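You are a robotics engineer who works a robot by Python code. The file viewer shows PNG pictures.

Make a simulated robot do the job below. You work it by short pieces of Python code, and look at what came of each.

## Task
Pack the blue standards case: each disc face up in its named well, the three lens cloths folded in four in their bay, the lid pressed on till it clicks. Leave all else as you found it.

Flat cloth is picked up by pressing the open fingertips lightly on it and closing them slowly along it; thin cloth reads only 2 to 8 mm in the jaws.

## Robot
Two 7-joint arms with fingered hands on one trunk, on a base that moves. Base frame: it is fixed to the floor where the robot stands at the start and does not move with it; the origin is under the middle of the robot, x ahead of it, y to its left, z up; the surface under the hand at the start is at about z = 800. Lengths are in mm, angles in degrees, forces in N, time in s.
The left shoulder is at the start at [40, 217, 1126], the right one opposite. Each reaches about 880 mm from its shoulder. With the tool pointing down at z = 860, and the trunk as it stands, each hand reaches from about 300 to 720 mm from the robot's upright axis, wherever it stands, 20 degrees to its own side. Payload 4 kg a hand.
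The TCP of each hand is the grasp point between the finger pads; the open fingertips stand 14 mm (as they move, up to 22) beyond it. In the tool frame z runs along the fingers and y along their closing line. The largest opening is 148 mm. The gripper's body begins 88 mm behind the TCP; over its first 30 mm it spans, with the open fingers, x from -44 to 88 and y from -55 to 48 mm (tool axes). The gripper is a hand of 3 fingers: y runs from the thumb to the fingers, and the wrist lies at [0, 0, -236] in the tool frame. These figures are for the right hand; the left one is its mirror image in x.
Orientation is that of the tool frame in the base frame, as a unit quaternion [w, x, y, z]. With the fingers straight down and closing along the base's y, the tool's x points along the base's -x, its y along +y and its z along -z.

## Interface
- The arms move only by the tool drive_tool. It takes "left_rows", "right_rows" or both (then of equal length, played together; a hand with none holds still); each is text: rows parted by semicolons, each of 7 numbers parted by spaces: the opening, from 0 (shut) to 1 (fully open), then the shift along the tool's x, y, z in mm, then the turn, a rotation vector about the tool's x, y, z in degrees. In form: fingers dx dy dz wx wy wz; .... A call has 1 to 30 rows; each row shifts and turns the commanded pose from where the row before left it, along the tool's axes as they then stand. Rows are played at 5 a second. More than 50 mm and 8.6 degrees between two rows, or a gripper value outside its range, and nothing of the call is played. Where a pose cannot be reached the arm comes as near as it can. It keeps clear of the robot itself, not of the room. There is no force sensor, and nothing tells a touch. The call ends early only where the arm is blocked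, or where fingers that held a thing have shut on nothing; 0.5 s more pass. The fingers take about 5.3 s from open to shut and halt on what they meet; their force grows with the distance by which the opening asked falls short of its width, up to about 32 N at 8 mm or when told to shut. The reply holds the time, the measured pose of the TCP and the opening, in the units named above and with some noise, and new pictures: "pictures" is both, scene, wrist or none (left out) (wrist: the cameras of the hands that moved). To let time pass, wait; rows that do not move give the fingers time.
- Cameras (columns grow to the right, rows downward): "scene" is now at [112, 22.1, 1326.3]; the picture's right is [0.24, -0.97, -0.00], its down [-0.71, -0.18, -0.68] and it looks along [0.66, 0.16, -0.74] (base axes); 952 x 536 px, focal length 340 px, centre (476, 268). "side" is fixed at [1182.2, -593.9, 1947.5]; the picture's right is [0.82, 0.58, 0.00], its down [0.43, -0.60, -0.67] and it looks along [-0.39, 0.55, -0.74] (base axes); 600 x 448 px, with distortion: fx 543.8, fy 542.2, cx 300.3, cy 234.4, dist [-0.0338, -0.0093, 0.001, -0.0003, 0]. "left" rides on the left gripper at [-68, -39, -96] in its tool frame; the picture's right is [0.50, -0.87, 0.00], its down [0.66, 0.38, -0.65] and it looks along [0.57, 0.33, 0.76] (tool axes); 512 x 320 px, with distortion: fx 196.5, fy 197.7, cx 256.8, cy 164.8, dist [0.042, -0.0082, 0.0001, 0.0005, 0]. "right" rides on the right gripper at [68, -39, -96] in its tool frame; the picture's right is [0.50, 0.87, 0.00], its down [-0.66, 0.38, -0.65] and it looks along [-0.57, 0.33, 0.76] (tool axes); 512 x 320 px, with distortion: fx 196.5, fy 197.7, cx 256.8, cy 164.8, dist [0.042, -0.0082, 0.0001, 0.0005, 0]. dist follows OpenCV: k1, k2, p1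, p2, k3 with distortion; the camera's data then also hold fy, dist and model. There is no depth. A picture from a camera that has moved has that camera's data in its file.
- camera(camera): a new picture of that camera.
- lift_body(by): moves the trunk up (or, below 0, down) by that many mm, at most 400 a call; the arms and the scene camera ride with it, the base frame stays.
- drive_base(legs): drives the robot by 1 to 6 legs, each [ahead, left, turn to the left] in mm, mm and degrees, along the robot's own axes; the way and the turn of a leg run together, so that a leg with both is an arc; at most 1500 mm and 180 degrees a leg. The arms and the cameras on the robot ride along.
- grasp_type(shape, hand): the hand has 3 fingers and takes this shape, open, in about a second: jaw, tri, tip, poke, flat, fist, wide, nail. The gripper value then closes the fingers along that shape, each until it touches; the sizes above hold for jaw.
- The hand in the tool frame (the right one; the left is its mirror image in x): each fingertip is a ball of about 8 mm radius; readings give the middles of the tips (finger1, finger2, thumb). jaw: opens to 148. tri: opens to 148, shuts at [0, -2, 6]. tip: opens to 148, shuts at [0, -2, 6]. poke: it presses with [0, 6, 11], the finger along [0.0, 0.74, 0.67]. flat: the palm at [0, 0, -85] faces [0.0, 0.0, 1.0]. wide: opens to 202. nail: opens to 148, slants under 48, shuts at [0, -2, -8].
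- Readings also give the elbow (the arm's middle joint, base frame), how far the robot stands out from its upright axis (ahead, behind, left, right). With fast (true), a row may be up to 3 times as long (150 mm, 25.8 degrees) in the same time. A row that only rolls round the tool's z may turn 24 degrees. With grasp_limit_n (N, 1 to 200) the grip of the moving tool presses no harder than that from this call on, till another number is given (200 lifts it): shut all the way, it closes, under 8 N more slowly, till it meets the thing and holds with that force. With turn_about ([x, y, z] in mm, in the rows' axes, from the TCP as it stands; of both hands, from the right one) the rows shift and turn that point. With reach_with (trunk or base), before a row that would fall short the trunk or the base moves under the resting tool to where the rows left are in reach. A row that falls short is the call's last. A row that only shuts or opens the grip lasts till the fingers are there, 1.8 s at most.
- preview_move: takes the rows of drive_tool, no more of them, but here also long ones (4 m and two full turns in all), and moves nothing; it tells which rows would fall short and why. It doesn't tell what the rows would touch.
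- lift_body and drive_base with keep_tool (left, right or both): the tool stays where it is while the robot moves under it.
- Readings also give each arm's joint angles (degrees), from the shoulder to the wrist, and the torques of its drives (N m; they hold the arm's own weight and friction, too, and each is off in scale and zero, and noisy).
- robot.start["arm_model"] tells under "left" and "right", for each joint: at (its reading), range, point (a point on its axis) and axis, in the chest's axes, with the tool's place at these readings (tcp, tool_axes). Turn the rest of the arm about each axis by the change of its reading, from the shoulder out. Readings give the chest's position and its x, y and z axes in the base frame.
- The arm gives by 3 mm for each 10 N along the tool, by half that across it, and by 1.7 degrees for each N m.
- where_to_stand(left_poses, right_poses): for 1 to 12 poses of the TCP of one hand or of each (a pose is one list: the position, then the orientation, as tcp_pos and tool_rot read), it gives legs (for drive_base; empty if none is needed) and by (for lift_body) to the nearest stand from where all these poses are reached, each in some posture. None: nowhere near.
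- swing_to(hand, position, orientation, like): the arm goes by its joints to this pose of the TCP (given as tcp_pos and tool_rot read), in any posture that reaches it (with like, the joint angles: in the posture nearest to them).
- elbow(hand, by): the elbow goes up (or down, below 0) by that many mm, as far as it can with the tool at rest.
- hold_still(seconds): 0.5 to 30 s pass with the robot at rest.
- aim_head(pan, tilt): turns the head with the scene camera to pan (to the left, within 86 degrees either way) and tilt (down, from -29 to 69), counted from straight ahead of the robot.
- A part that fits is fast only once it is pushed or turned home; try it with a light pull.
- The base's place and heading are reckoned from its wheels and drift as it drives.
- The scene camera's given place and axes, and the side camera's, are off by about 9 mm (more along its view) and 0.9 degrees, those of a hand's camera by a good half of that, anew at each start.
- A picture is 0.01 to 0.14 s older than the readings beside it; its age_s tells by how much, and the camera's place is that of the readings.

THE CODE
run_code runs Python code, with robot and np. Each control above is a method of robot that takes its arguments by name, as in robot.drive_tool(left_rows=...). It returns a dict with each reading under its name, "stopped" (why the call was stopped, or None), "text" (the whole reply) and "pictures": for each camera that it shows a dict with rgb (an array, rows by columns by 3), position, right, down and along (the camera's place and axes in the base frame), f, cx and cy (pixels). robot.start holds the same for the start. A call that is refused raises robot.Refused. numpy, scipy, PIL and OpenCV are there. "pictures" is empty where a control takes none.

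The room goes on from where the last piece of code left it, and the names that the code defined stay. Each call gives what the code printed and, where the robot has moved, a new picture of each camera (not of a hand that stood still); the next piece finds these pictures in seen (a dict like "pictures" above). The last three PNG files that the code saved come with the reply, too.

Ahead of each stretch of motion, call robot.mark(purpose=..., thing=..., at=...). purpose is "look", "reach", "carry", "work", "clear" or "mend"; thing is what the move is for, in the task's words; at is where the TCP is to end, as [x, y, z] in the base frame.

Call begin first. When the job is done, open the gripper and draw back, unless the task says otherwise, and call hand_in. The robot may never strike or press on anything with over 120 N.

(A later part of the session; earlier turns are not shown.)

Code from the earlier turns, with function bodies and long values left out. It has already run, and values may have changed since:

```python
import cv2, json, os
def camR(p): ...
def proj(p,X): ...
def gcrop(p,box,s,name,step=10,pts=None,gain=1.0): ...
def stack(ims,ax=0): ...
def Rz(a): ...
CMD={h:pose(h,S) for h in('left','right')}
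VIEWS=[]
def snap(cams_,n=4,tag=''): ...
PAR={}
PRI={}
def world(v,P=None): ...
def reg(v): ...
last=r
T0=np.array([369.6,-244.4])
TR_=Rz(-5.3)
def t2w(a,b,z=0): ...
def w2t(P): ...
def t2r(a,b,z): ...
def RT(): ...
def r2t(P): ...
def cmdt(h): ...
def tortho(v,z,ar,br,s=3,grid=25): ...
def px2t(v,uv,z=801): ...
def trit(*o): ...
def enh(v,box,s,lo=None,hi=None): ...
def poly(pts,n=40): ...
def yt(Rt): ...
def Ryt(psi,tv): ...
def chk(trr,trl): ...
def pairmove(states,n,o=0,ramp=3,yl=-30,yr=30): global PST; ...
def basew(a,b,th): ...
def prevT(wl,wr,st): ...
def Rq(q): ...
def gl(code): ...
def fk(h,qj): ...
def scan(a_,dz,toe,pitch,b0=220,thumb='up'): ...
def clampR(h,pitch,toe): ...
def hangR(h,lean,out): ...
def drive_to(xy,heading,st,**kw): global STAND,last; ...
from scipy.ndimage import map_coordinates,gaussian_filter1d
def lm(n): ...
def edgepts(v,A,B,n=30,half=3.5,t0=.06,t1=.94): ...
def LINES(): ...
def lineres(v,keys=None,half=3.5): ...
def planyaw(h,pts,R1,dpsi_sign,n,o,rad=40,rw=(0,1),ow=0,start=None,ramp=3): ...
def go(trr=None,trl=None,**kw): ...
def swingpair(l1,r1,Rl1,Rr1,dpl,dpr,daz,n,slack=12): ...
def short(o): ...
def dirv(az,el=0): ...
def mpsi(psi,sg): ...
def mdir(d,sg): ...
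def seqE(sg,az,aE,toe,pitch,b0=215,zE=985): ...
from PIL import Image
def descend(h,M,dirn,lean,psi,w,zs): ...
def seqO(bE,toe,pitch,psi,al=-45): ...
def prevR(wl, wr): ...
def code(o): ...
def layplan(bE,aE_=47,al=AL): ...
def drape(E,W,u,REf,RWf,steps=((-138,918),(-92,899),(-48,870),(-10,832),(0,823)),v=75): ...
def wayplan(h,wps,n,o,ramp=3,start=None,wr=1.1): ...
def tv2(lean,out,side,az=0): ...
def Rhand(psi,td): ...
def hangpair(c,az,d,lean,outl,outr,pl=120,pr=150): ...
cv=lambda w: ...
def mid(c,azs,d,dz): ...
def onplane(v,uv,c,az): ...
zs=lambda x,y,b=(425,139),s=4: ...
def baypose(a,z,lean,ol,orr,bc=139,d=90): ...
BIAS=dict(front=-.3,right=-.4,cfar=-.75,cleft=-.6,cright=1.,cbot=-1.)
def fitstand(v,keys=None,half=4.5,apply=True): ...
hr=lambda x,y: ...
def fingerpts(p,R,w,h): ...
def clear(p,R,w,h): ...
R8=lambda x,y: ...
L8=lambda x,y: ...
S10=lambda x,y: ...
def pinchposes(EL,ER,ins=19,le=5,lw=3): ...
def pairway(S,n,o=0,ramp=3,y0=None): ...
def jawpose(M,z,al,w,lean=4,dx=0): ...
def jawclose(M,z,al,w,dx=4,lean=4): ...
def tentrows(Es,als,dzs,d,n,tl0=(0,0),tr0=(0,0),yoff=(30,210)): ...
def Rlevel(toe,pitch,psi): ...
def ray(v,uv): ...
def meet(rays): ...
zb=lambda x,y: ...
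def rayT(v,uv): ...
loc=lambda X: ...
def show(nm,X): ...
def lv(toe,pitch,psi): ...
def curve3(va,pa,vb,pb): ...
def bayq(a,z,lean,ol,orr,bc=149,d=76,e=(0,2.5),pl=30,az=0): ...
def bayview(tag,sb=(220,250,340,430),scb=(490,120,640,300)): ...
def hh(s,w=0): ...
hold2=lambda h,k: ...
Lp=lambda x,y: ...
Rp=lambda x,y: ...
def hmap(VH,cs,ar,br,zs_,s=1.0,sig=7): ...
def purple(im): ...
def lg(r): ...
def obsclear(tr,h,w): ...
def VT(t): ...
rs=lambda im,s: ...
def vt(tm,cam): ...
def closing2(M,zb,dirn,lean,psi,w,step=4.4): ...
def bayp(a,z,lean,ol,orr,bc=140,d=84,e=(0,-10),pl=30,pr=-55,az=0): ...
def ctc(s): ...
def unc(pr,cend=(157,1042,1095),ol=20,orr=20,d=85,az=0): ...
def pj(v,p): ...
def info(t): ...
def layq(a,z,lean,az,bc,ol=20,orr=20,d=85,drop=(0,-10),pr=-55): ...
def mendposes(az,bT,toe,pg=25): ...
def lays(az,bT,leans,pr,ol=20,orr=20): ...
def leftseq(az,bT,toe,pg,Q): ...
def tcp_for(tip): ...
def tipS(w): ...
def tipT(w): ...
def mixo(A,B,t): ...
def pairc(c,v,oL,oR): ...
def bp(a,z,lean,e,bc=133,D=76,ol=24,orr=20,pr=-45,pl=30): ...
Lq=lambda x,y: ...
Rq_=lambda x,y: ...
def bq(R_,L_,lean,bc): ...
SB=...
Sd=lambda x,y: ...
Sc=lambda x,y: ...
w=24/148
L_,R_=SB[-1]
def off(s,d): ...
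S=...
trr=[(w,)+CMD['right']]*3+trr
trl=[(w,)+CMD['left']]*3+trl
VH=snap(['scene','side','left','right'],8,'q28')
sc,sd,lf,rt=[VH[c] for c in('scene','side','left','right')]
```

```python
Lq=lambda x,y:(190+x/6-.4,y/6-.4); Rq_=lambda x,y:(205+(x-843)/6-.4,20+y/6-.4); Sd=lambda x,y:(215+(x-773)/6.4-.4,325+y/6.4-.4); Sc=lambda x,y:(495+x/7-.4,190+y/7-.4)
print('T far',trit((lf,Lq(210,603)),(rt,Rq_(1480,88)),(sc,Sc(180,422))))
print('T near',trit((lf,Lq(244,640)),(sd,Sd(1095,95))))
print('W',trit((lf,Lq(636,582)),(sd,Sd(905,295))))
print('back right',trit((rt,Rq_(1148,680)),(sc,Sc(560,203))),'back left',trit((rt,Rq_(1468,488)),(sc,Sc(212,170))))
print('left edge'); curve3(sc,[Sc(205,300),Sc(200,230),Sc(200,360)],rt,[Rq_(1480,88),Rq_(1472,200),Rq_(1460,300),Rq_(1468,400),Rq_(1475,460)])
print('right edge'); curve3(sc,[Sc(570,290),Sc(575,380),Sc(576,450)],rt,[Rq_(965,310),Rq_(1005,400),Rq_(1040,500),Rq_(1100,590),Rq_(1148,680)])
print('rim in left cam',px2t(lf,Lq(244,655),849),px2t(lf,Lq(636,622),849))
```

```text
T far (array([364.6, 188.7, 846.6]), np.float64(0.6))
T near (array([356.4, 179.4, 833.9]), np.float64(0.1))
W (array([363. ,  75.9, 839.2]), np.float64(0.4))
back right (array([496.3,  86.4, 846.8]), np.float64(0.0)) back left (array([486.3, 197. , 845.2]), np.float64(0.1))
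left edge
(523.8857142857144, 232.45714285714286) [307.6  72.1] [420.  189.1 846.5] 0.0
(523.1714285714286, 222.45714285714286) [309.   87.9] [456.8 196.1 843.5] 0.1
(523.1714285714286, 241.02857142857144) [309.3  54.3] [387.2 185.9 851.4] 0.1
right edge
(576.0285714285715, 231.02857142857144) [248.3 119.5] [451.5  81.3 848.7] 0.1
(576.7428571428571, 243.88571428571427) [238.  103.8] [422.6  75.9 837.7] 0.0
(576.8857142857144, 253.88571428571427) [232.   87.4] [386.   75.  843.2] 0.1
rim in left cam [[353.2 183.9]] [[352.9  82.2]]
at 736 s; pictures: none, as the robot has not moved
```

```python
cand=[]
Hc=t2w(466,910,835)
for i,v in enumerate(VIEWS):
    try:
        q=world(reg(v))
    except Exception as e: continue
    Y=(Hc-q['position'])@camR(q).T
    if Y[2]<50: continue
    uv=proj(q,Hc[None])[0]; h_,w_=v['rgb'].shape[:2]
    if 15<uv[0]<w_-15 and 15<uv[1]<h_-15 and np.hypot(*Y[:2])<1.5*Y[2]:
        u,w=np.round(uv).astype(int); patch=v['rgb'][max(w-14,0):w+14,max(u-25,0):u+25].astype(int)
        blue=((patch[...,2]>patch[...,0]+35)&(patch[...,2]>patch[...,1]+20)).mean()
        if blue>.55: cand.append((round(Y[2]/q['f'],2),i,v['cam'],v['tag'],np.round(uv),round(blue,2),np.round(np.r_[w2t(q['position'])[0],q['position'][2]])))
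cand.sort(key=lambda c:c[0])
for c in cand[:40]: print(c)
print(BIAS)
```

```text
(np.float64(1.04), 64, 'right', 'copper_open', array([188., 281.]), np.float64(0.68), array([257., 802., 912.]))
(np.float64(1.04), 65, 'right', 'copper_grip65', array([188., 281.]), np.float64(0.68), array([257., 803., 912.]))
(np.float64(1.25), 356, 'left', 'm0', array([473.,  64.]), np.float64(0.71), array([ 174.,  985., 1062.]))
(np.float64(1.45), 379, 'left', 'm6', array([102., 257.]), np.float64(0.64), array([127., 784., 956.]))
(np.float64(1.78), 556, 'right', 'p9', array([ 26., 119.]), np.float64(0.69), array([ 111.,  898., 1234.]))
(np.float64(1.78), 560, 'right', 'p10', array([ 26., 119.]), np.float64(0.69), array([ 111.,  898., 1234.]))
(np.float64(1.78), 572, 'right', 'p13', array([ 27., 119.]), np.float64(0.69), array([ 111.,  897., 1234.]))
(np.float64(1.79), 564, 'right', 'p11', array([ 27., 119.]), np.float64(0.69), array([ 111.,  897., 1234.]))
(np.float64(1.79), 568, 'right', 'p12', array([ 27., 119.]), np.float64(0.69), array([ 111.,  897., 1234.]))
(np.float64(2.32), 10, 'scene', 'st1', array([605., 220.]), np.float64(0.73), array([-178.,  653., 1328.]))
(np.float64(2.32), 15, 'scene', 'si_well', array([608., 220.]), np.float64(0.71), array([-183.,  652., 1328.]))
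(np.float64(2.32), 69, 'scene', 'discs_done', array([604., 220.]), np.float64(0.74), array([-178.,  651., 1329.]))
(np.float64(2.44), 196, 'scene', 'redoN', array([221., 197.]), np.float64(0.79), array([-135.,  199., 1323.]))
(np.float64(2.44), 200, 'scene', 'redoN2', array([221., 197.]), np.float64(0.79), array([-135.,  199., 1323.]))
(np.float64(2.44), 204, 'scene', 'redoO', array([221., 197.]), np.float64(0.79), array([-136.,  200., 1324.]))
(np.float64(2.44), 208, 'scene', 'redoP', array([221., 197.]), np.float64(0.79), array([-136.,  200., 1324.]))
(np.float64(2.44), 449, 'scene', 'n10', array([223., 197.]), np.float64(0.79), array([-135.,  202., 1323.]))
(np.float64(2.44), 453, 'scene', 'n11', array([222., 197.]), np.float64(0.78), array([-134.,  202., 1323.]))
(np.float64(2.44), 465, 'scene', 'n14', array([222., 197.]), np.float64(0.76), array([-132.,  200., 1323.]))
(np.float64(2.44), 469, 'scene', 'n15', array([222., 197.]), np.float64(0.76), array([-134.,  202., 1323.]))
(np.float64(2.44), 473, 'scene', 'n16', array([223., 198.]), np.float64(0.79), array([-134.,  202., 1325.]))
(np.float64(2.44), 501, 'scene', 'n23', array([222., 197.]), np.float64(0.68), array([-132.,  200., 1323.]))
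(np.float64(2.44), 513, 'scene', 'n26', array([222., 197.]), np.float64(0.79), array([-133.,  200., 1324.]))
(np.float64(2.44), 517, 'scene', 'n27', array([223., 197.]), np.float64(0.79), array([-135.,  202., 1324.]))
(np.float64(2.45), 136, 'scene', 'bayC', array([222., 199.]), np.float64(0.79), array([-134.,  198., 1329.]))
(np.float64(2.45), 148, 'scene', 'redoA', array([222., 199.]), np.float64(0.79), array([-135.,  197., 1329.]))
(np.float64(2.45), 168, 'scene', 'redoG', array([222., 199.]), np.float64(0.8), array([-137.,  198., 1329.]))
(np.float64(2.45), 172, 'scene', 'redoH', array([222., 199.]), np.float64(0.79), array([-137.,  198., 1329.]))
(np.float64(2.45), 176, 'scene', 'redoI', array([222., 199.]), np.float64(0.79), array([-135.,  198., 1330.]))
(np.float64(2.45), 324, 'scene', 'k14', array([228., 196.]), np.float64(0.71), array([-138.,  209., 1324.]))
(np.float64(2.45), 326, 'scene', 'k15', array([228., 196.]), np.float64(0.7), array([-137.,  209., 1324.]))
(np.float64(2.45), 350, 'scene', 'k21', array([228., 196.]), np.float64(0.59), array([-137.,  209., 1324.]))
(np.float64(2.46), 151, 'scene', 'redoB', array([222., 199.]), np.float64(0.79), array([-135.,  197., 1329.]))
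(np.float64(2.46), 154, 'scene', 'redoC', array([222., 199.]), np.float64(0.79), array([-136.,  197., 1329.]))
(np.float64(2.46), 158, 'scene', 'redoD', array([222., 199.]), np.float64(0.8), array([-136.,  198., 1329.]))
(np.float64(2.46), 162, 'scene', 'redoE', array([222., 199.]), np.float64(0.79), array([-136.,  197., 1329.]))
(np.float64(2.46), 165, 'scene', 'redoF', array([222., 199.]), np.float64(0.79), array([-136.,  198., 1329.]))
(np.float64(2.5), 291, 'right', 'k6', array([ 25., 202.]), np.float64(0.74), array([ 305.,  215., 1058.]))
(np.float64(2.54), 417, 'scene', 'n2', array([499., 189.]), np.float64(0.63), array([-269.,  791., 1324.]))
(np.float64(2.54), 425, 'scene', 'n4', array([499., 189.]), np.float64(0.63), array([-269.,  792., 1324.]))
{'front': -0.3, 'right': -0.4, 'cfar': -0.75, 'cleft': -0.6, 'cright': 1.0, 'cbot': -1.0}
at 736 s; pictures: none, as the robot has not moved
```

```python
ims=[]
for i in(64,356,379,556):
    v=VIEWS[i]; u,w=np.round(pj(v,(466,910,835))).astype(int); x0=int(np.clip(u-70,0,512-140)); y0=int(np.clip(w-60,0,320-120))
    print(i,v['st'],x0,y0); ims.append(np.clip(255*(cv2.resize(v['rgb'][y0:y0+120,x0:x0+140],None,fx=5,fy=5,interpolation=cv2.INTER_CUBIC)/255.)**(1/1.5),0,255).astype(np.uint8))
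Image.fromarray(stack([stack(ims[:2],1),stack(ims[2:],1)],0)).quantize(200).save('a.png')
v=VIEWS[69]; gcrop(v,(440,150,780,300),4.5,'b.png',step=10,gain=1.4)
print({k:np.round(np.r_[w2t(lm(k))[0],lm(k)[2]],1) for k in('case_fl','case_fr','case_nl','case_nr')})
print([k for k in PAR if not k.startswith('v_')])
```

```text
64 st1 118 200
356 st7 372 4
379 st7 32 197
556 st11 0 59
{'case_fl': array([527. , 571.9, 848.6]), 'case_fr': array([529.6,  49.8, 848.6]), 'case_nl': array([349.9, 570.8, 848.6]), 'case_nr': array([349.3,  49. , 848.6])}
['cam_scene', 'cam_side', 'cam_right', 'cam_left', 'z', 'd_ruby', 'w_ruby', 'd_steel', 'w_steel', 'd_brass', 'w_brass', 'd_copper', 'w_copper', 'd_purple', 'w_purple', 'd_blue', 'w_blue', 'd_alu', 'w_alu', 'd_white', 'w_white', 'd_gran', 'w_gran', 'd_si', 'w_si', 'st0', 'p_teal_nr', 'p_teal_fr', 'p_teal_fl', 'p_teal_nl', 'p_or_nr', 'p_or_fr', 'p_or_nl', 'p_or_fl', 'p_pu_nr', 'p_pu_nl', 'p_pu_fl', 'p_pu_fr', 'p_tab_nr', 'p_tab_nl', 'p_case_nl', 'p_case_fl', 'p_case_nr', 'p_case_fr', 'p_lid_nr', 'p_lid_fr', 'p_lid_nl', 'p_lid_fl', 'b_scene', 'b_side', 'b_right', 'b_left', 'st1', 'st2', 'st3', 'st4', 'st5', 'st6', 'st7', 'st8', 'st9', 'st10', 'st11']
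at 736 s; pictures: a.png, b.png
```

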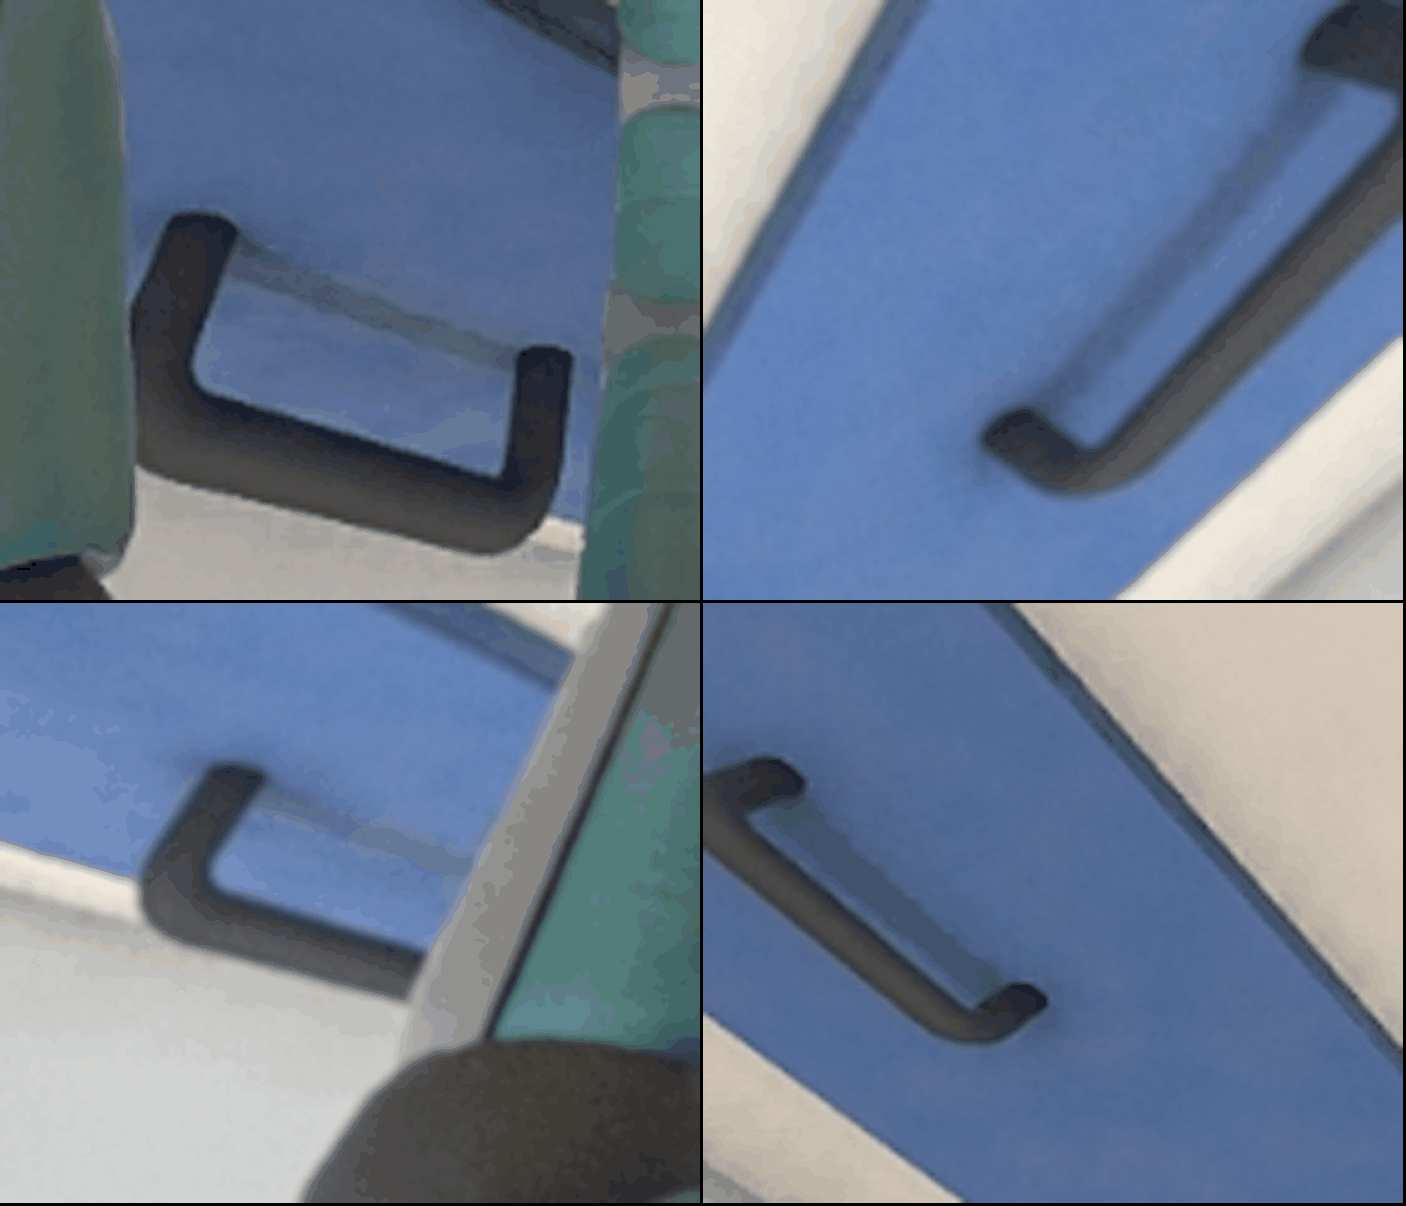

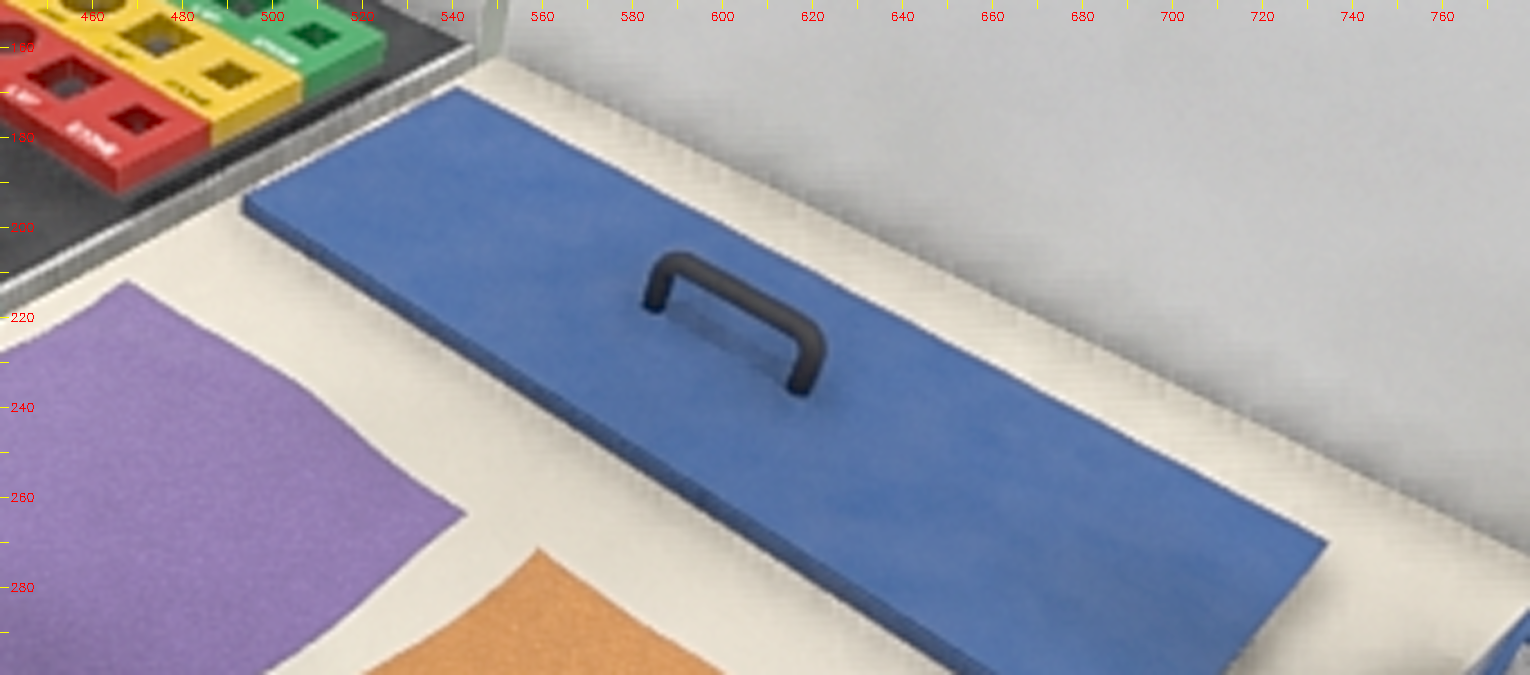

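```python
CASE0=snap(['scene','side','right','left'],16,'case0')
for v in CASE0.values(): reg(v)
for psi in(90,-90):
    for lean in(15,22):
        R_=Rhand(psi-1,(180,lean))
        mid_=Rhand(30+(psi-30)/2,(150,24))
        print(psi,lean,code(prevT([((360,860,980),mid_),((440,910,920),R_),((466,910,848),R_),((440,910,920),R_),((439,910,885),R_)],[],(-258,737,0))))
```

```text
90 15 ok
90 22 ok
-90 15 r3:j7:18/0
-90 22 ok
at 736 s; pictures: scene, side
```

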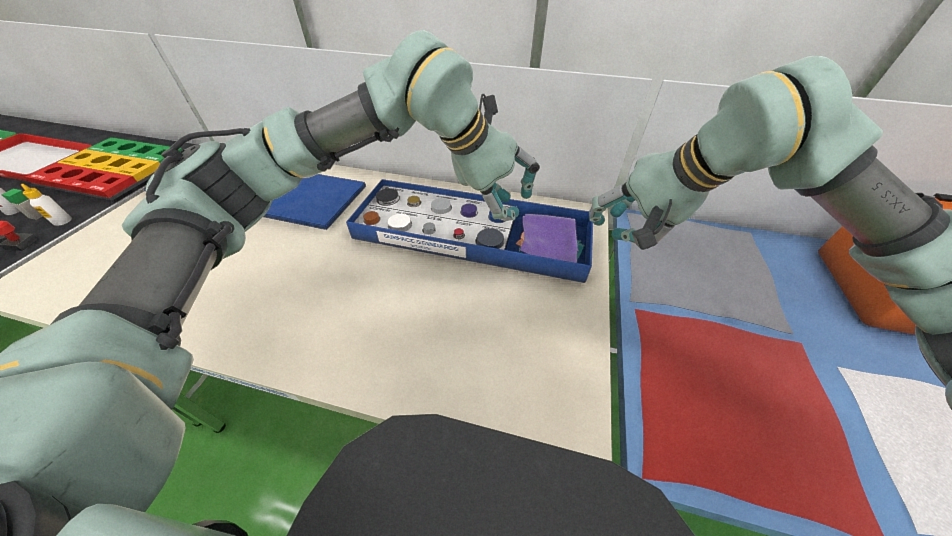

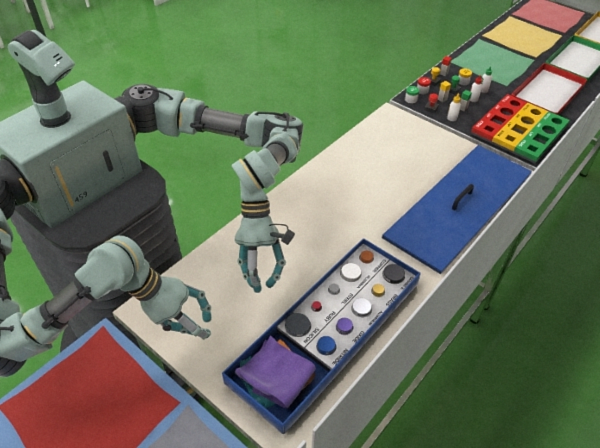

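```python
Image.fromarray(stack([tortho(CASE0['side'],838,(340,540),(210,585),4,grid=0),tortho(CASE0['scene'],838,(340,540),(210,585),4,grid=0)],0)).quantize(250).save('a.png')
```

```text
at 736 s; pictures: a.png
```

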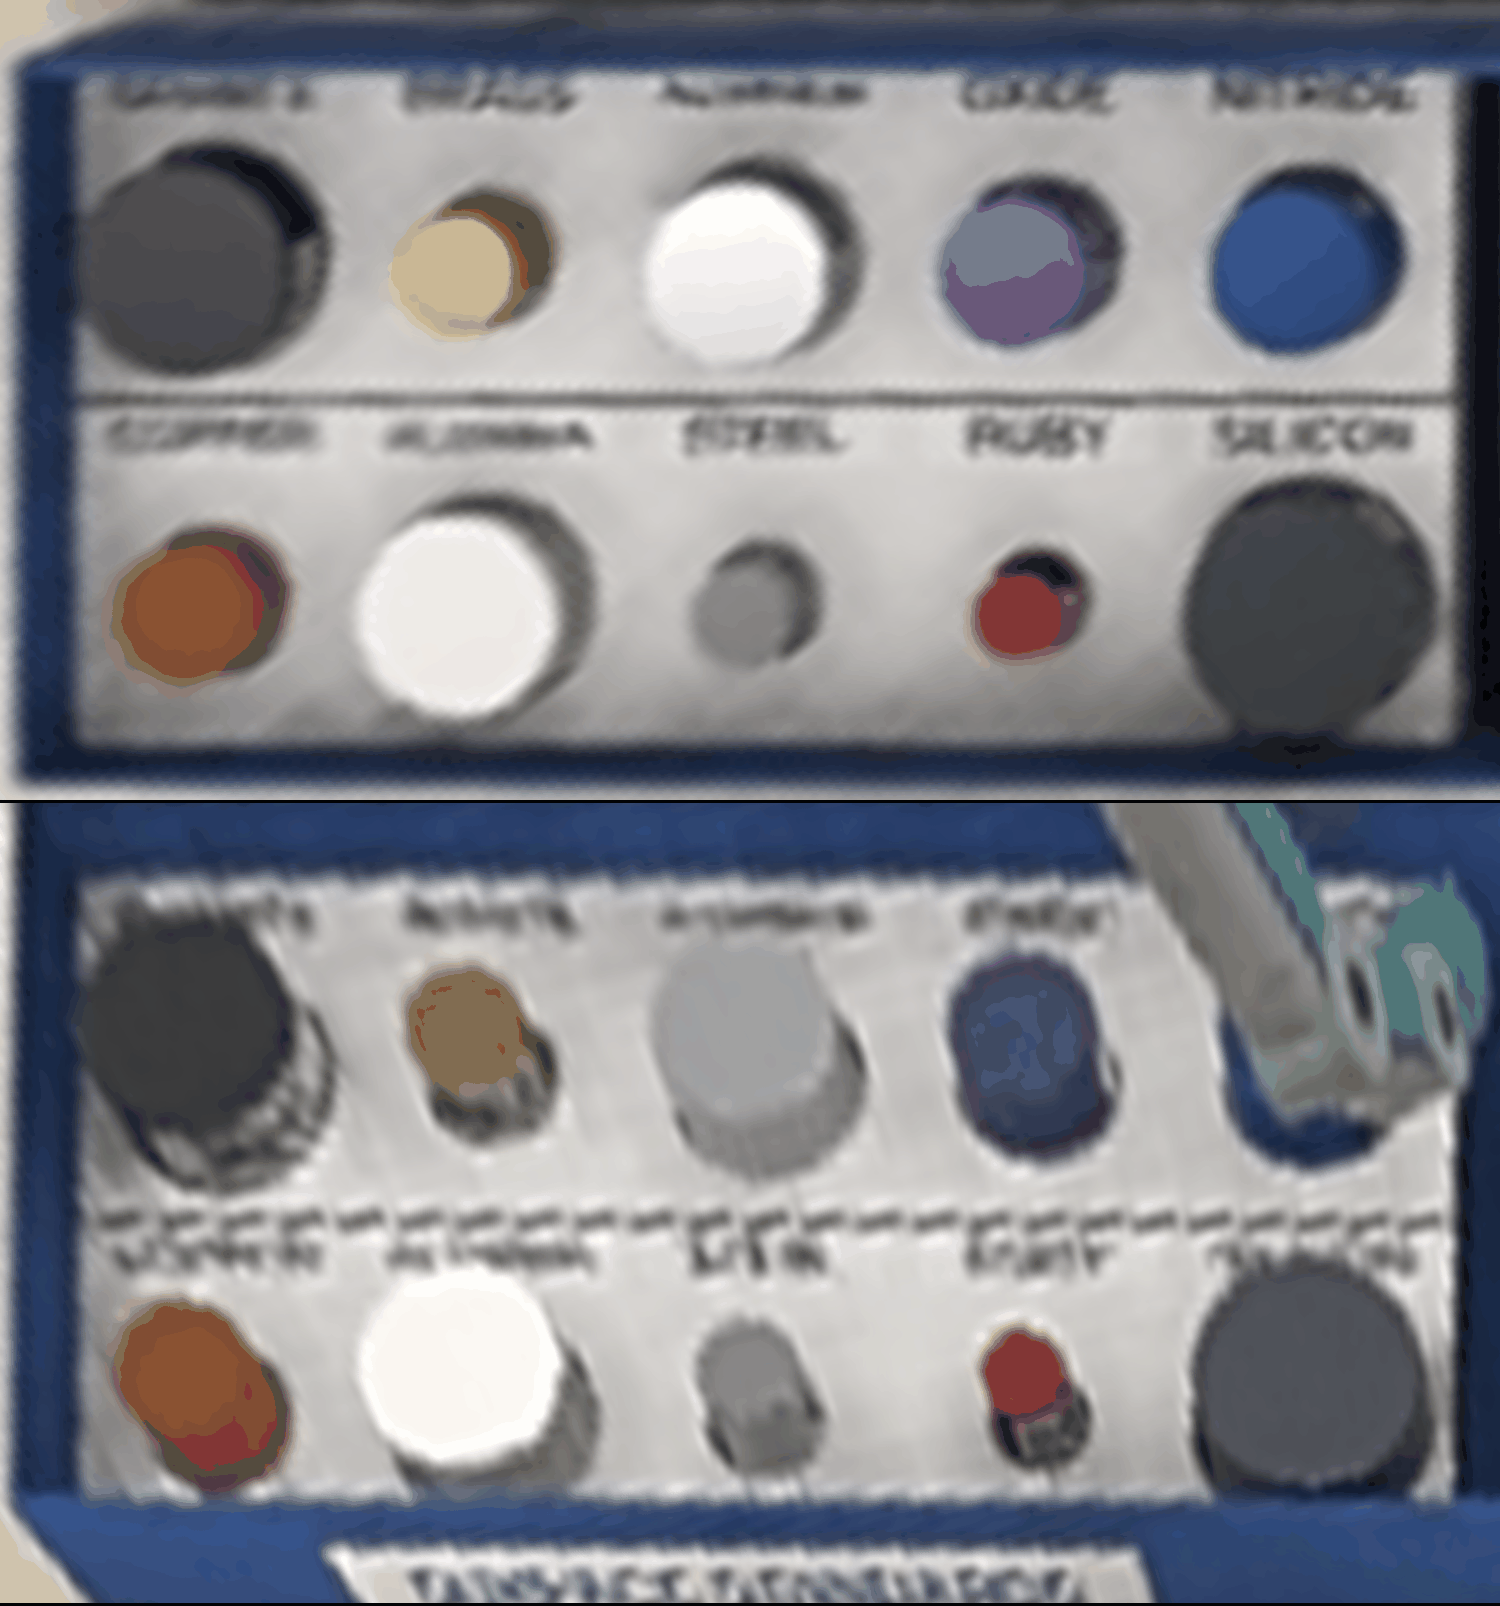

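```python
robot.mark(purpose='reach',thing='lid (its handle)',at=[float(x) for x in t2r(466,910,848)])
r=drive_to(t2w(-260,737,0),-5.3,'st12')
LID0=snap(['scene','side','right','left'],16,'lid0')
fitstand(LID0['scene'],keys=['front','cfar','cleft','cbot'])
print('base',r2t(np.r_[last['robot x, y, heading'][:2],0]),cmdt('left'),cmdt('right'),yt(RT().T@CMD['left'][1]))
gcrop(LID0['scene'],(330,160,630,300),5,'a.png',gain=1.3)
```

```text
leg [ -1.4 599.6] 0.04890510312682306 wanted [182.7 513.4] got [178.2, 502.0, -5.0] None
stand shift [-2.1  7.6 -0. ]
stand shift [-1.6 -1.3  0.1]
{'front': (10, 0.3, 0.05), 'cfar': (28, -0.6, 0.15), 'cleft': (29, -0.5, 0.2), 'cright': (5, -0.0, 2.2), 'cbot': (30, -1.0, 0.1)}
base [-267.7  731.1    0. ] [317.1 811.1 997.8] [302.2 652.5 996.9] (np.float64(30.786625006402705), array([-24.2,  23.7]))
at 740 s; pictures: scene, right, left, side, a.png
```

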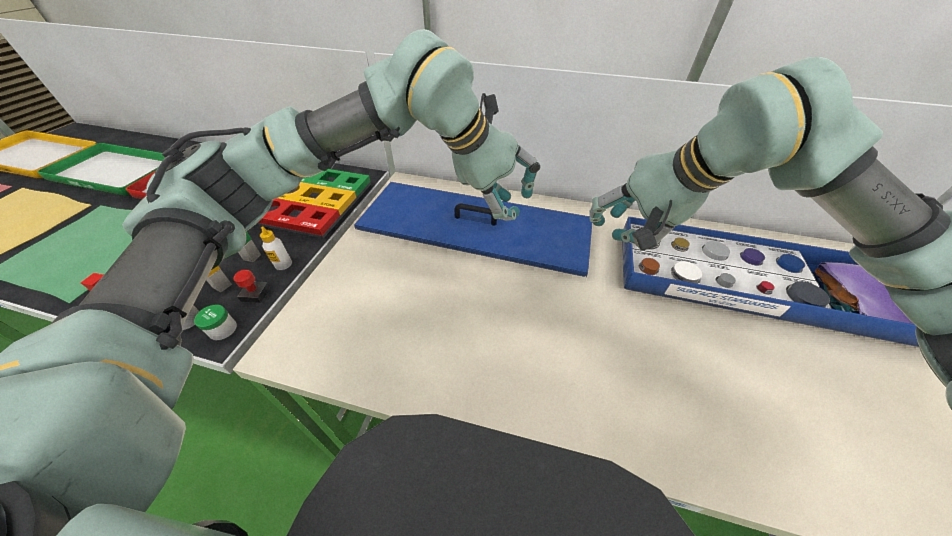

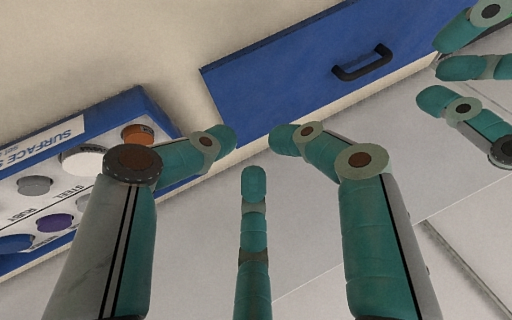

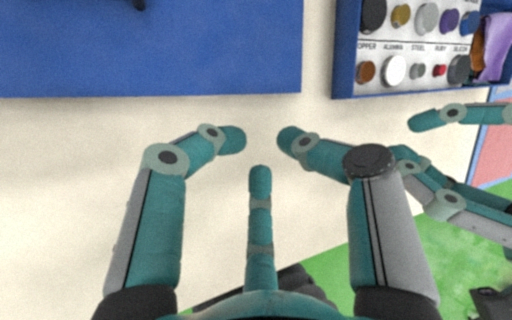

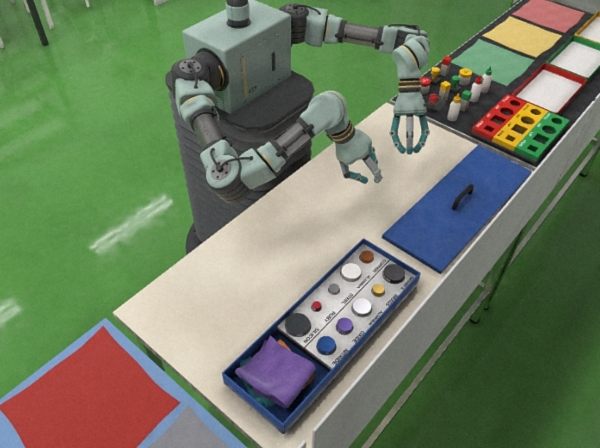

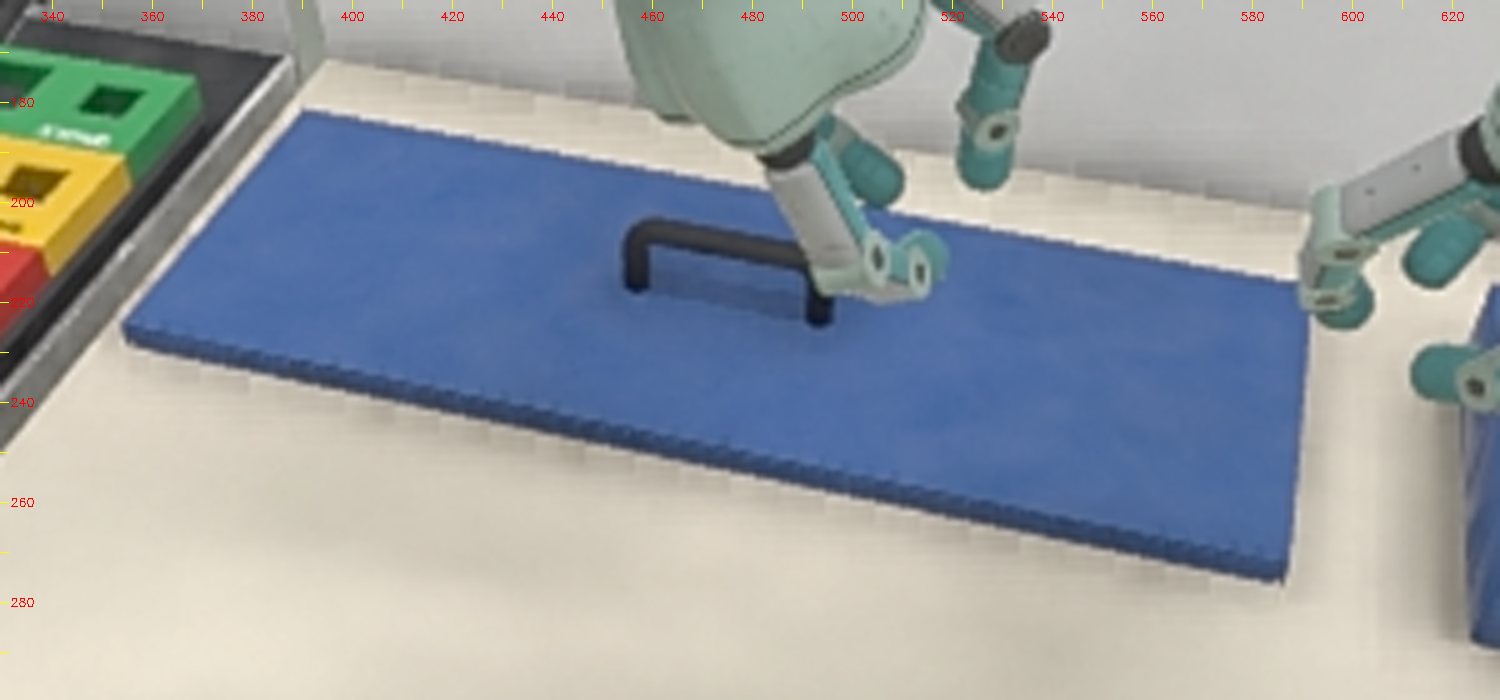

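```python
def boxc(c,R,hw,hl,h):   # corners, table frame; c = middle of the top face
    P=np.array([[sa*hw,sb*hl,-sz*h] for sz in(0,1) for sa,sb in((-1,-1),(1,-1),(1,1),(-1,1))],float)
    return P@R.T+c
FACES=[(0,1,2,3),(7,6,5,4),(0,4,5,1),(1,5,6,2),(2,6,7,3),(3,7,4,0)]
def T2W(P): return np.atleast_2d(P)@TR_.T+np.r_[T0,0]
def siledges(C,campos):
    Cw=T2W(C); mid_=Cw.mean(0); vis=[]
    for f in FACES:
        fc=Cw[list(f)].mean(0); vis.append((fc-mid_)@(campos-fc)>0)
    E={}
    for f,vv in zip(FACES,vis):
        for i in range(4): E.setdefault(tuple(sorted((f[i],f[(i+1)%4]))),[]).append(vv)
    return [e for e,vv in E.items() if vv[0]!=vv[1]]
def isblue(c): return (c[2]>c[0]*1.22)&(c[2]>c[1]*1.12)
def iscream(c): return (c.min()>75)&(c[0]>=c[2]*.97)&(abs(c[0]-c[1])<.14*c[0])
def boxedges(v,C,q=None,half=3.5,step=12,test=iscream,edges_=None):
    q=q or world(reg(v)); Cw=T2W(C); im=v['f32'] if 'f32' in v else v['rgb'].astype(np.float32); out=[]
    cen=Cw.mean(0); ts=np.arange(-half-2.5,half+2.51,.1)
    for e in edges_ or siledges(C,q['position']):
        A,B=Cw[e[0]],Cw[e[1]]; Ln=np.linalg.norm(B-A); n=max(int(Ln/step),1) if Ln>30 else 0
        for t in (np.arange(n)+.5)/n if n else []:
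            if min(t,1-t)*Ln<7: continue
            X=A+t*(B-A); Y=(X-q['position'])@camR(q).T
            if Y[2]<20 or np.hypot(*Y[:2])>1.7*Y[2]: continue
            dv=cen-X; dv-=(dv@(B-A))*(B-A)/Ln**2; dv/=np.linalg.norm(dv)
            u,u2,u3=proj(q,np.array([X,X+(B-A)/Ln,X+dv])); d=u2-u; d/=np.linalg.norm(d); nr=np.array([-d[1],d[0]])
            if (u3-u)@nr>0: nr=-nr          # outward
            if not(9<u[0]<im.shape[1]-9 and 9<u[1]<im.shape[0]-9): continue
            pr_=np.mean([[map_coordinates(im[...,c],[u[1]+k*d[1]+ts*nr[1],u[0]+k*d[0]+ts*nr[0]],order=1) for c in range(3)] for k in(-2,-1,0,1,2)],0)
            lum=pr_[0]*.5+pr_[1]*.5; g=gaussian_filter1d(lum,6,order=1); g[:25]=0; g[-25:]=0; i=g.argmax()
            if not(26<i<len(ts)-27) or g[i]<.8: continue
            if not(isblue(pr_[:,i-24]) and test(pr_[:,i+24])): continue
            s=ts[i]+.1*.5*(g[i-1]-g[i+1])/(g[i-1]-2*g[i]+g[i+1])
            out.append((e,t,u+s*nr,nr))
    return out
MP=dict(case=np.array([439,310.4,-0.2,90,261.,849.]),lid=np.array([466,910,-1.2,95,266.5,812.5]),Zt=np.array([799.5]))
def modelC(P,k): p=P[k]; return boxc(np.array([p[0],p[1],p[5]]),Rz(p[2]),p[3],p[4],p[5]-P['Zt'][0])
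VS=[CASE0['scene'],CASE0['side'],CASE0['right'],CASE0['left'],LID0['scene'],LID0['right'],LID0['left'],VT('q3')['scene'],VT('q12')['scene'],VT('p14')['scene'],VIEWS[69]]
for v in VS:
    reg(v); print(v['id'],v['st'],[(k,len(boxedges(v,modelC(MP,k)))) for k in('case','lid')])
```

```text
scene_case0 st11 [('case', 89), ('lid', 37)]
side_case0 st11 [('case', 71), ('lid', 91)]
right_case0 st11 [('case', 46), ('lid', 0)]
left_case0 st11 [('case', 36), ('lid', 0)]
scene_lid0 st12 [('case', 64), ('lid', 105)]
right_lid0 st12 [('case', 27), ('lid', 58)]
left_lid0 st12 [('case', 52), ('lid', 37)]
scene_q3 st10 [('case', 95), ('lid', 66)]
scene_q12 st10 [('case', 95), ('lid', 100)]
scene_p14 st9 [('case', 51), ('lid', 78)]
scene_discs_done st1 [('case', 43), ('lid', 110)]
at 740 s; pictures: none, as the robot has not moved
```

```python
from PIL import Image
def sv(name,im,s=1):
    I=Image.fromarray(np.clip(im,0,255).astype(np.uint8)); 
    if s!=1: I=I.resize((int(I.width*s),int(I.height*s)),Image.BICUBIC)
    I.save(name)
sv('a1.png',LID0['scene']['rgb'],1.3); sv('a2.png',LID0['right']['rgb'],2); sv('a3.png',CASE0['scene']['rgb'],1.3)
```

```text
at 740 s; pictures: a1.png, a2.png, a3.png
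```

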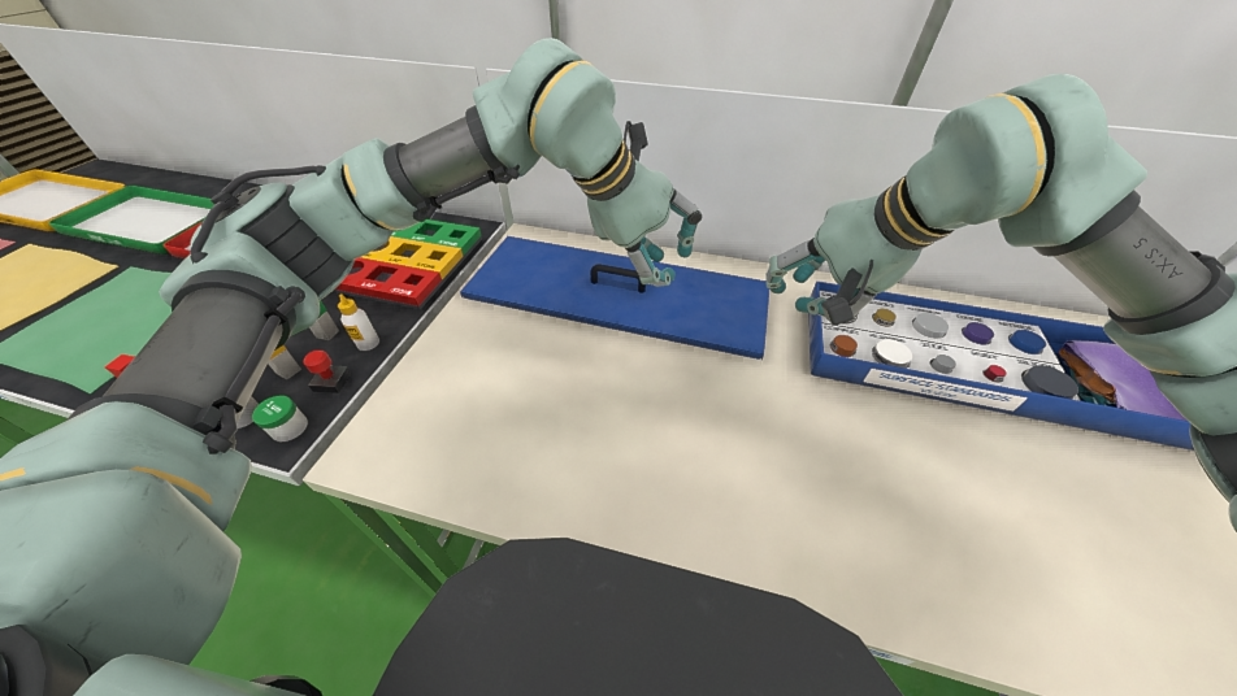

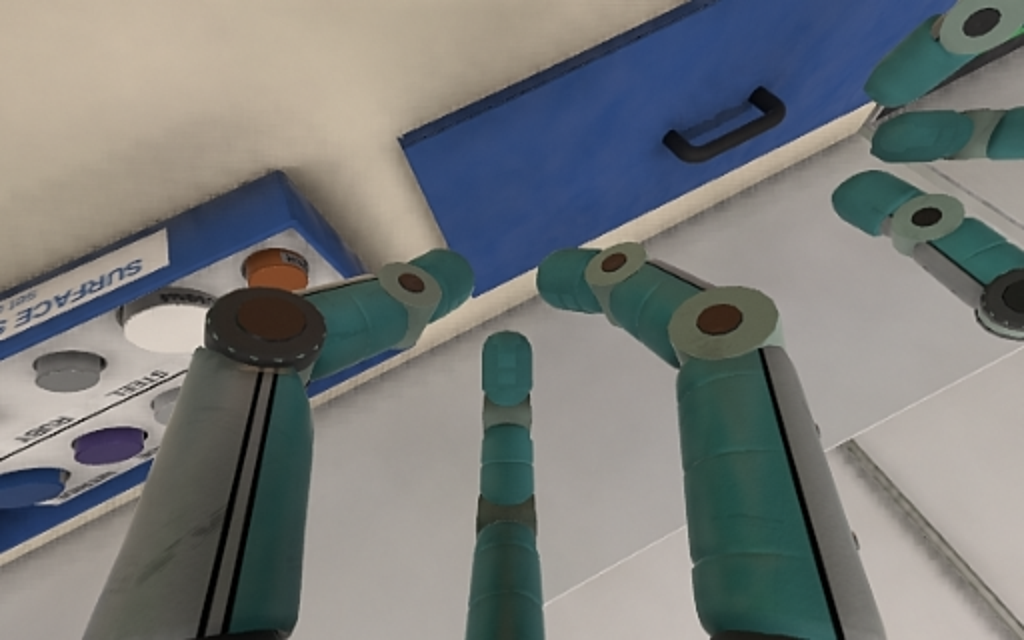

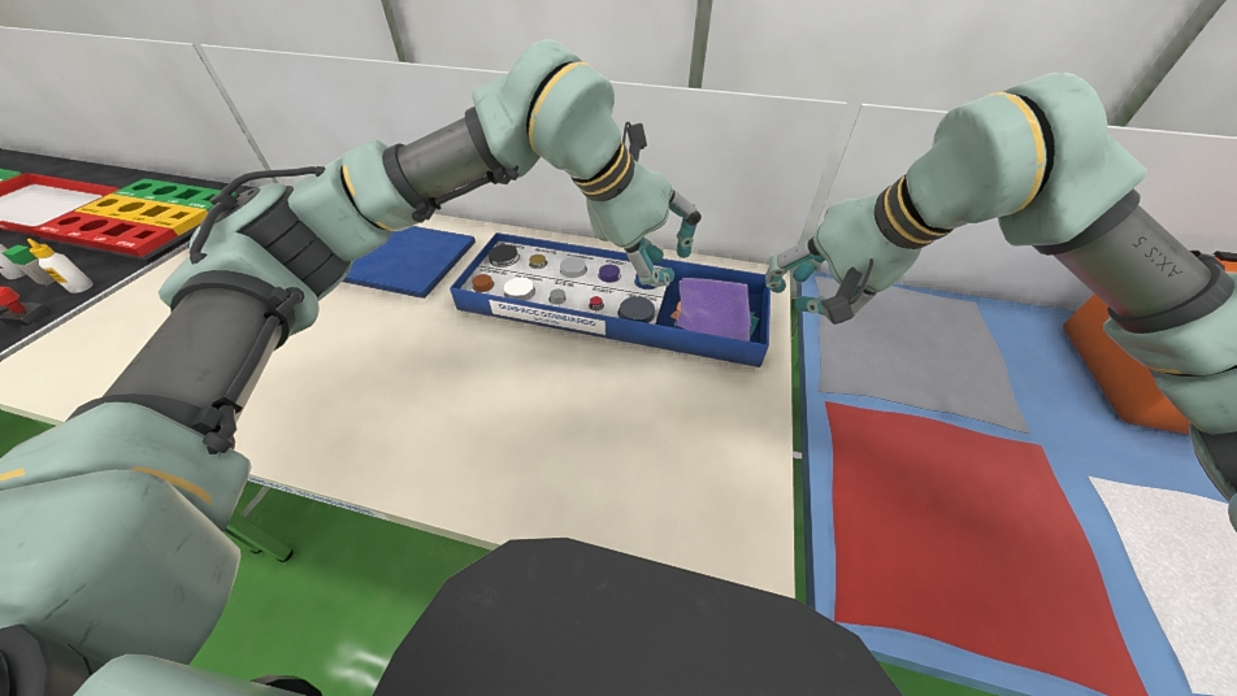

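```python
from scipy.optimize import least_squares
def eres(q,C,E):
    if not E: return np.zeros(0)
    Cw=T2W(C); X=np.array([Cw[e[0]]+t*(Cw[e[1]]-Cw[e[0]]) for e,t,u,n in E]); U=np.array([u for e,t,u,n in E]); N=np.array([n for e,t,u,n in E])
    return ((U-proj(q,X))*N).sum(1)
def fitbox(VS,MP,PAR,free_cam=True,iters=3,half=(3.5,2.5,2.0),fixst=('st11',),verbose=True):
    MP={k:np.array(v,float) for k,v in MP.items()}; P={k:np.array(v,float) for k,v in PAR.items()}
    for c in('scene','side','left','right'): MP.setdefault('eb_'+c,np.zeros(1))
    P0={k:v.copy() for k,v in P.items()}
    keys=[('M','case',None,[50,50,5,50,50,3]),('M','lid',None,[50,50,5,50,50,3]),('M','Zt',None,[.5])]+[('M','eb_'+c,0,[.15]) for c in('scene','side','left','right')]
    for st in sorted({v['st'] for v in VS if v['cam']!='side'}): keys.append(('P',st,None,[3,3,.3] if st not in fixst else [1,1,.1]))
    for v in VS:
        if v['cam']!='side': keys.append(('P','v_'+v['id'],0,PRI['v_'+v['id']][1]))
    if free_cam:
        for c in('scene','left','right'): keys.append(('P','cam_'+c,None,[.5,.5,.5,.06,.06,.06]))
    keys.append(('P','cam_side',None,[3,3,3,.2,.2,.2]))
    mean=np.concatenate([((MP if w=='M' else P)[k] if m is None else np.zeros(len(s))) for w,k,m,s in keys]); sig=np.concatenate([np.array(s,float) for w,k,m,s in keys])
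    def unpack(x):
        M=dict(MP); Q=dict(P); i=0
        for w,k,m,s in keys: (M if w=='M' else Q)[k]=x[i:i+len(s)]; i+=len(s)
        return M,Q
    x=np.concatenate([(MP if w=='M' else P)[k] for w,k,m,s in keys])
    for it in range(iters):
        M,Q=unpack(x); ED=[]
        for v in VS:
            q=world(v,Q)
            for k in('case','lid'): ED.append((v,k,boxedges(v,modelC(M,k),q,half=half[min(it,len(half)-1)])))
        def f(x):
            M,Q=unpack(x); r=[]; Cs={k:modelC(M,k) for k in('case','lid')}; qs={}
            for v,k,E in ED:
                if v['id'] not in qs: qs[v['id']]=world(v,Q)
                r.append((eres(qs[v['id']],Cs[k],E)-M['eb_'+v['cam']][0])/.3)
            return np.r_[np.concatenate(r),(x-mean)/sig]
        s=least_squares(f,x,loss='soft_l1',f_scale=1.,x_scale=np.minimum(sig,1)); x=s.x
    M,Q=unpack(x); cov=np.linalg.inv(s.jac.T@s.jac); sd=np.sqrt(np.diag(cov)); i=0
    for w,k,m,sg in keys:
        if verbose and not k.startswith('v_'): print(k,np.round(x[i:i+len(sg)],2).tolist(),'+-',np.round(sd[i:i+len(sg)],2).tolist())
        i+=len(sg)
    if verbose:
        for v,k,E in ED:
            r=eres(world(v,Q),modelC(M,k),E)-M['eb_'+v['cam']][0]; o={}
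            for (e,t,u,n),rr in zip(E,r): o.setdefault(e,[]).append(rr)
            print(v['id'],k,{e:(len(a),round(float(np.median(a)),2),round(float(np.std(a)),2)) for e,a in o.items()})
    return M,Q,ED
np.set_printoptions(suppress=True,precision=2)
M1,Q1,ED1=fitbox(VS,MP,PAR)
```

```text
case [440.05, 310.1, 0.07, 89.14, 261.81, 849.52] +- [1.21, 1.3, 0.09, 0.24, 0.39, 0.69]
lid [466.96, 912.94, -1.08, 97.75, 269.14, 810.91] +- [1.57, 1.62, 0.09, 0.31, 0.45, 0.75]
Zt [800.45] +- [0.74]
eb_scene [0.05] +- [0.07]
eb_side [0.15] +- [0.08]
eb_left [0.02] +- [0.1]
eb_right [0.08] +- [0.1]
st1 [2.31, -1.74, -0.11] +- [1.25, 1.46, 0.1]
st10 [-0.95, -0.35, 0.27] +- [1.15, 1.52, 0.1]
st11 [-0.44, -0.15, 0.38] +- [0.9, 0.91, 0.08]
st12 [-9.24, 2.01, 0.49] +- [1.23, 1.35, 0.09]
st9 [-3.12, -3.76, 0.32] +- [1.68, 1.77, 0.1]
cam_scene [6.36, -2.62, 0.09, 0.85, 0.13, -0.66] +- [0.51, 0.63, 0.48, 0.05, 0.04, 0.05]
cam_left [-2.56, -0.58, -5.28, 0.39, -0.11, -0.44] +- [0.44, 0.88, 0.5, 0.06, 0.06, 0.06]
cam_right [2.72, -1.79, 2.73, -0.14, 0.0, 0.21] +- [0.46, 0.45, 0.47, 0.06, 0.06, 0.05]
cam_side [2.85, 4.11, 2.09, -0.72, 0.22, -0.4] +- [2.31, 2.03, 2.31, 0.08, 0.09, 0.1]
scene_case0 case {(0, 1): (10, 0.03, 0.16), (1, 2): (36, -0.0, 0.13), (2, 3): (12, 0.13, 0.07), (4, 7): (24, -0.13, 0.11), (0, 4): (2, 0.03, 0.02), (3, 7): (2, 0.35, 0.03)}
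scene_case0 lid {(1, 2): (12, -0.05, 0.43), (4, 5): (14, 0.13, 0.05), (4, 7): (13, 0.0, 0.03)}
side_case0 case {(2, 3): (12, -0.04, 0.03), (0, 3): (41, 0.06, 0.08), (4, 5): (12, -0.03, 0.29), (0, 4): (2, 0.13, 0.01), (2, 6): (2, 0.34, 0.03)}
side_case0 lid {(2, 3): (13, 0.09, 0.27), (0, 3): (42, -0.03, 0.12), (5, 6): (33, -0.05, 0.69), (4, 5): (14, 0.04, 0.05)}
right_case0 case {(1, 2): (31, 0.0, 0.08), (4, 5): (10, 0.04, 0.07), (4, 7): (10, 0.02, 0.08), (1, 5): (1, -0.04, 0.0)}
right_case0 lid {}
left_case0 case {(0, 1): (9, -0.07, 0.17), (0, 3): (27, 0.05, 0.12)}
left_case0 lid {}
scene_lid0 case {(1, 2): (29, 0.03, 0.07), (6, 7): (8, -0.29, 0.28), (4, 7): (24, -0.05, 0.18), (2, 6): (2, 0.11, 0.01)}
scene_lid0 lid {(0, 1): (13, 0.04, 0.13), (1, 2): (37, 0.0, 0.05), (2, 3): (14, 0.03, 0.03), (4, 7): (42, 0.03, 0.05)}
right_lid0 case {(1, 2): (18, 0.02, 0.1), (6, 7): (5, 0.13, 0.53), (4, 7): (6, -0.06, 0.05)}
right_lid0 lid {(1, 2): (36, -0.02, 0.07), (4, 5): (9, -0.02, 0.04), (4, 7): (15, 0.03, 0.04)}
left_lid0 case {(6, 7): (10, -0.01, 0.06), (4, 7): (41, 0.26, 0.49)}
left_lid0 lid {(0, 1): (9, -0.01, 0.05), (4, 7): (29, -0.28, 0.41)}
scene_q3 case {(0, 1): (12, 0.04, 0.15), (1, 2): (41, -0.05, 0.05), (2, 3): (12, 0.04, 0.05), (4, 7): (24, -0.12, 0.11), (0, 4): (2, 0.04, 0.01), (3, 7): (2, 0.33, 0.03)}
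scene_q3 lid {(1, 2): (39, 0.01, 0.04), (4, 5): (14, 0.07, 0.06), (4, 7): (11, 0.15, 0.55)}
scene_q12 case {(0, 1): (12, 0.05, 0.14), (1, 2): (41, -0.05, 0.05), (2, 3): (12, 0.02, 0.07), (4, 7): (24, -0.15, 0.11), (0, 4): (2, 0.03, 0.05), (3, 7): (2, 0.31, 0.03)}
scene_q12 lid {(1, 2): (42, 0.03, 0.05), (2, 3): (3, 0.64, 0.0), (4, 5): (14, 0.1, 0.05), (4, 7): (42, 0.05, 0.06)}
scene_p14 case {(1, 2): (22, 0.02, 0.06), (6, 7): (12, -0.09, 0.04), (4, 7): (11, -0.02, 0.2), (2, 6): (2, 0.32, 0.0)}
scene_p14 lid {(0, 1): (14, -0.09, 0.04), (1, 2): (25, 0.05, 0.08), (2, 3): (14, -0.05, 0.07), (4, 7): (28, 0.1, 0.08)}
scene_discs_done case {(1, 2): (7, 0.11, 0.01), (6, 7): (11, -0.68, 0.79), (4, 7): (21, -0.08, 0.13), (2, 6): (2, 0.34, 0.05)}
scene_discs_done lid {(1, 2): (42, -0.02, 0.08), (2, 3): (14, 0.01, 0.08), (4, 5): (14, -0.19, 0.16), (4, 7): (42, 0.04, 0.12)}
at 740 s; pictures: none, as the robot has not moved
```

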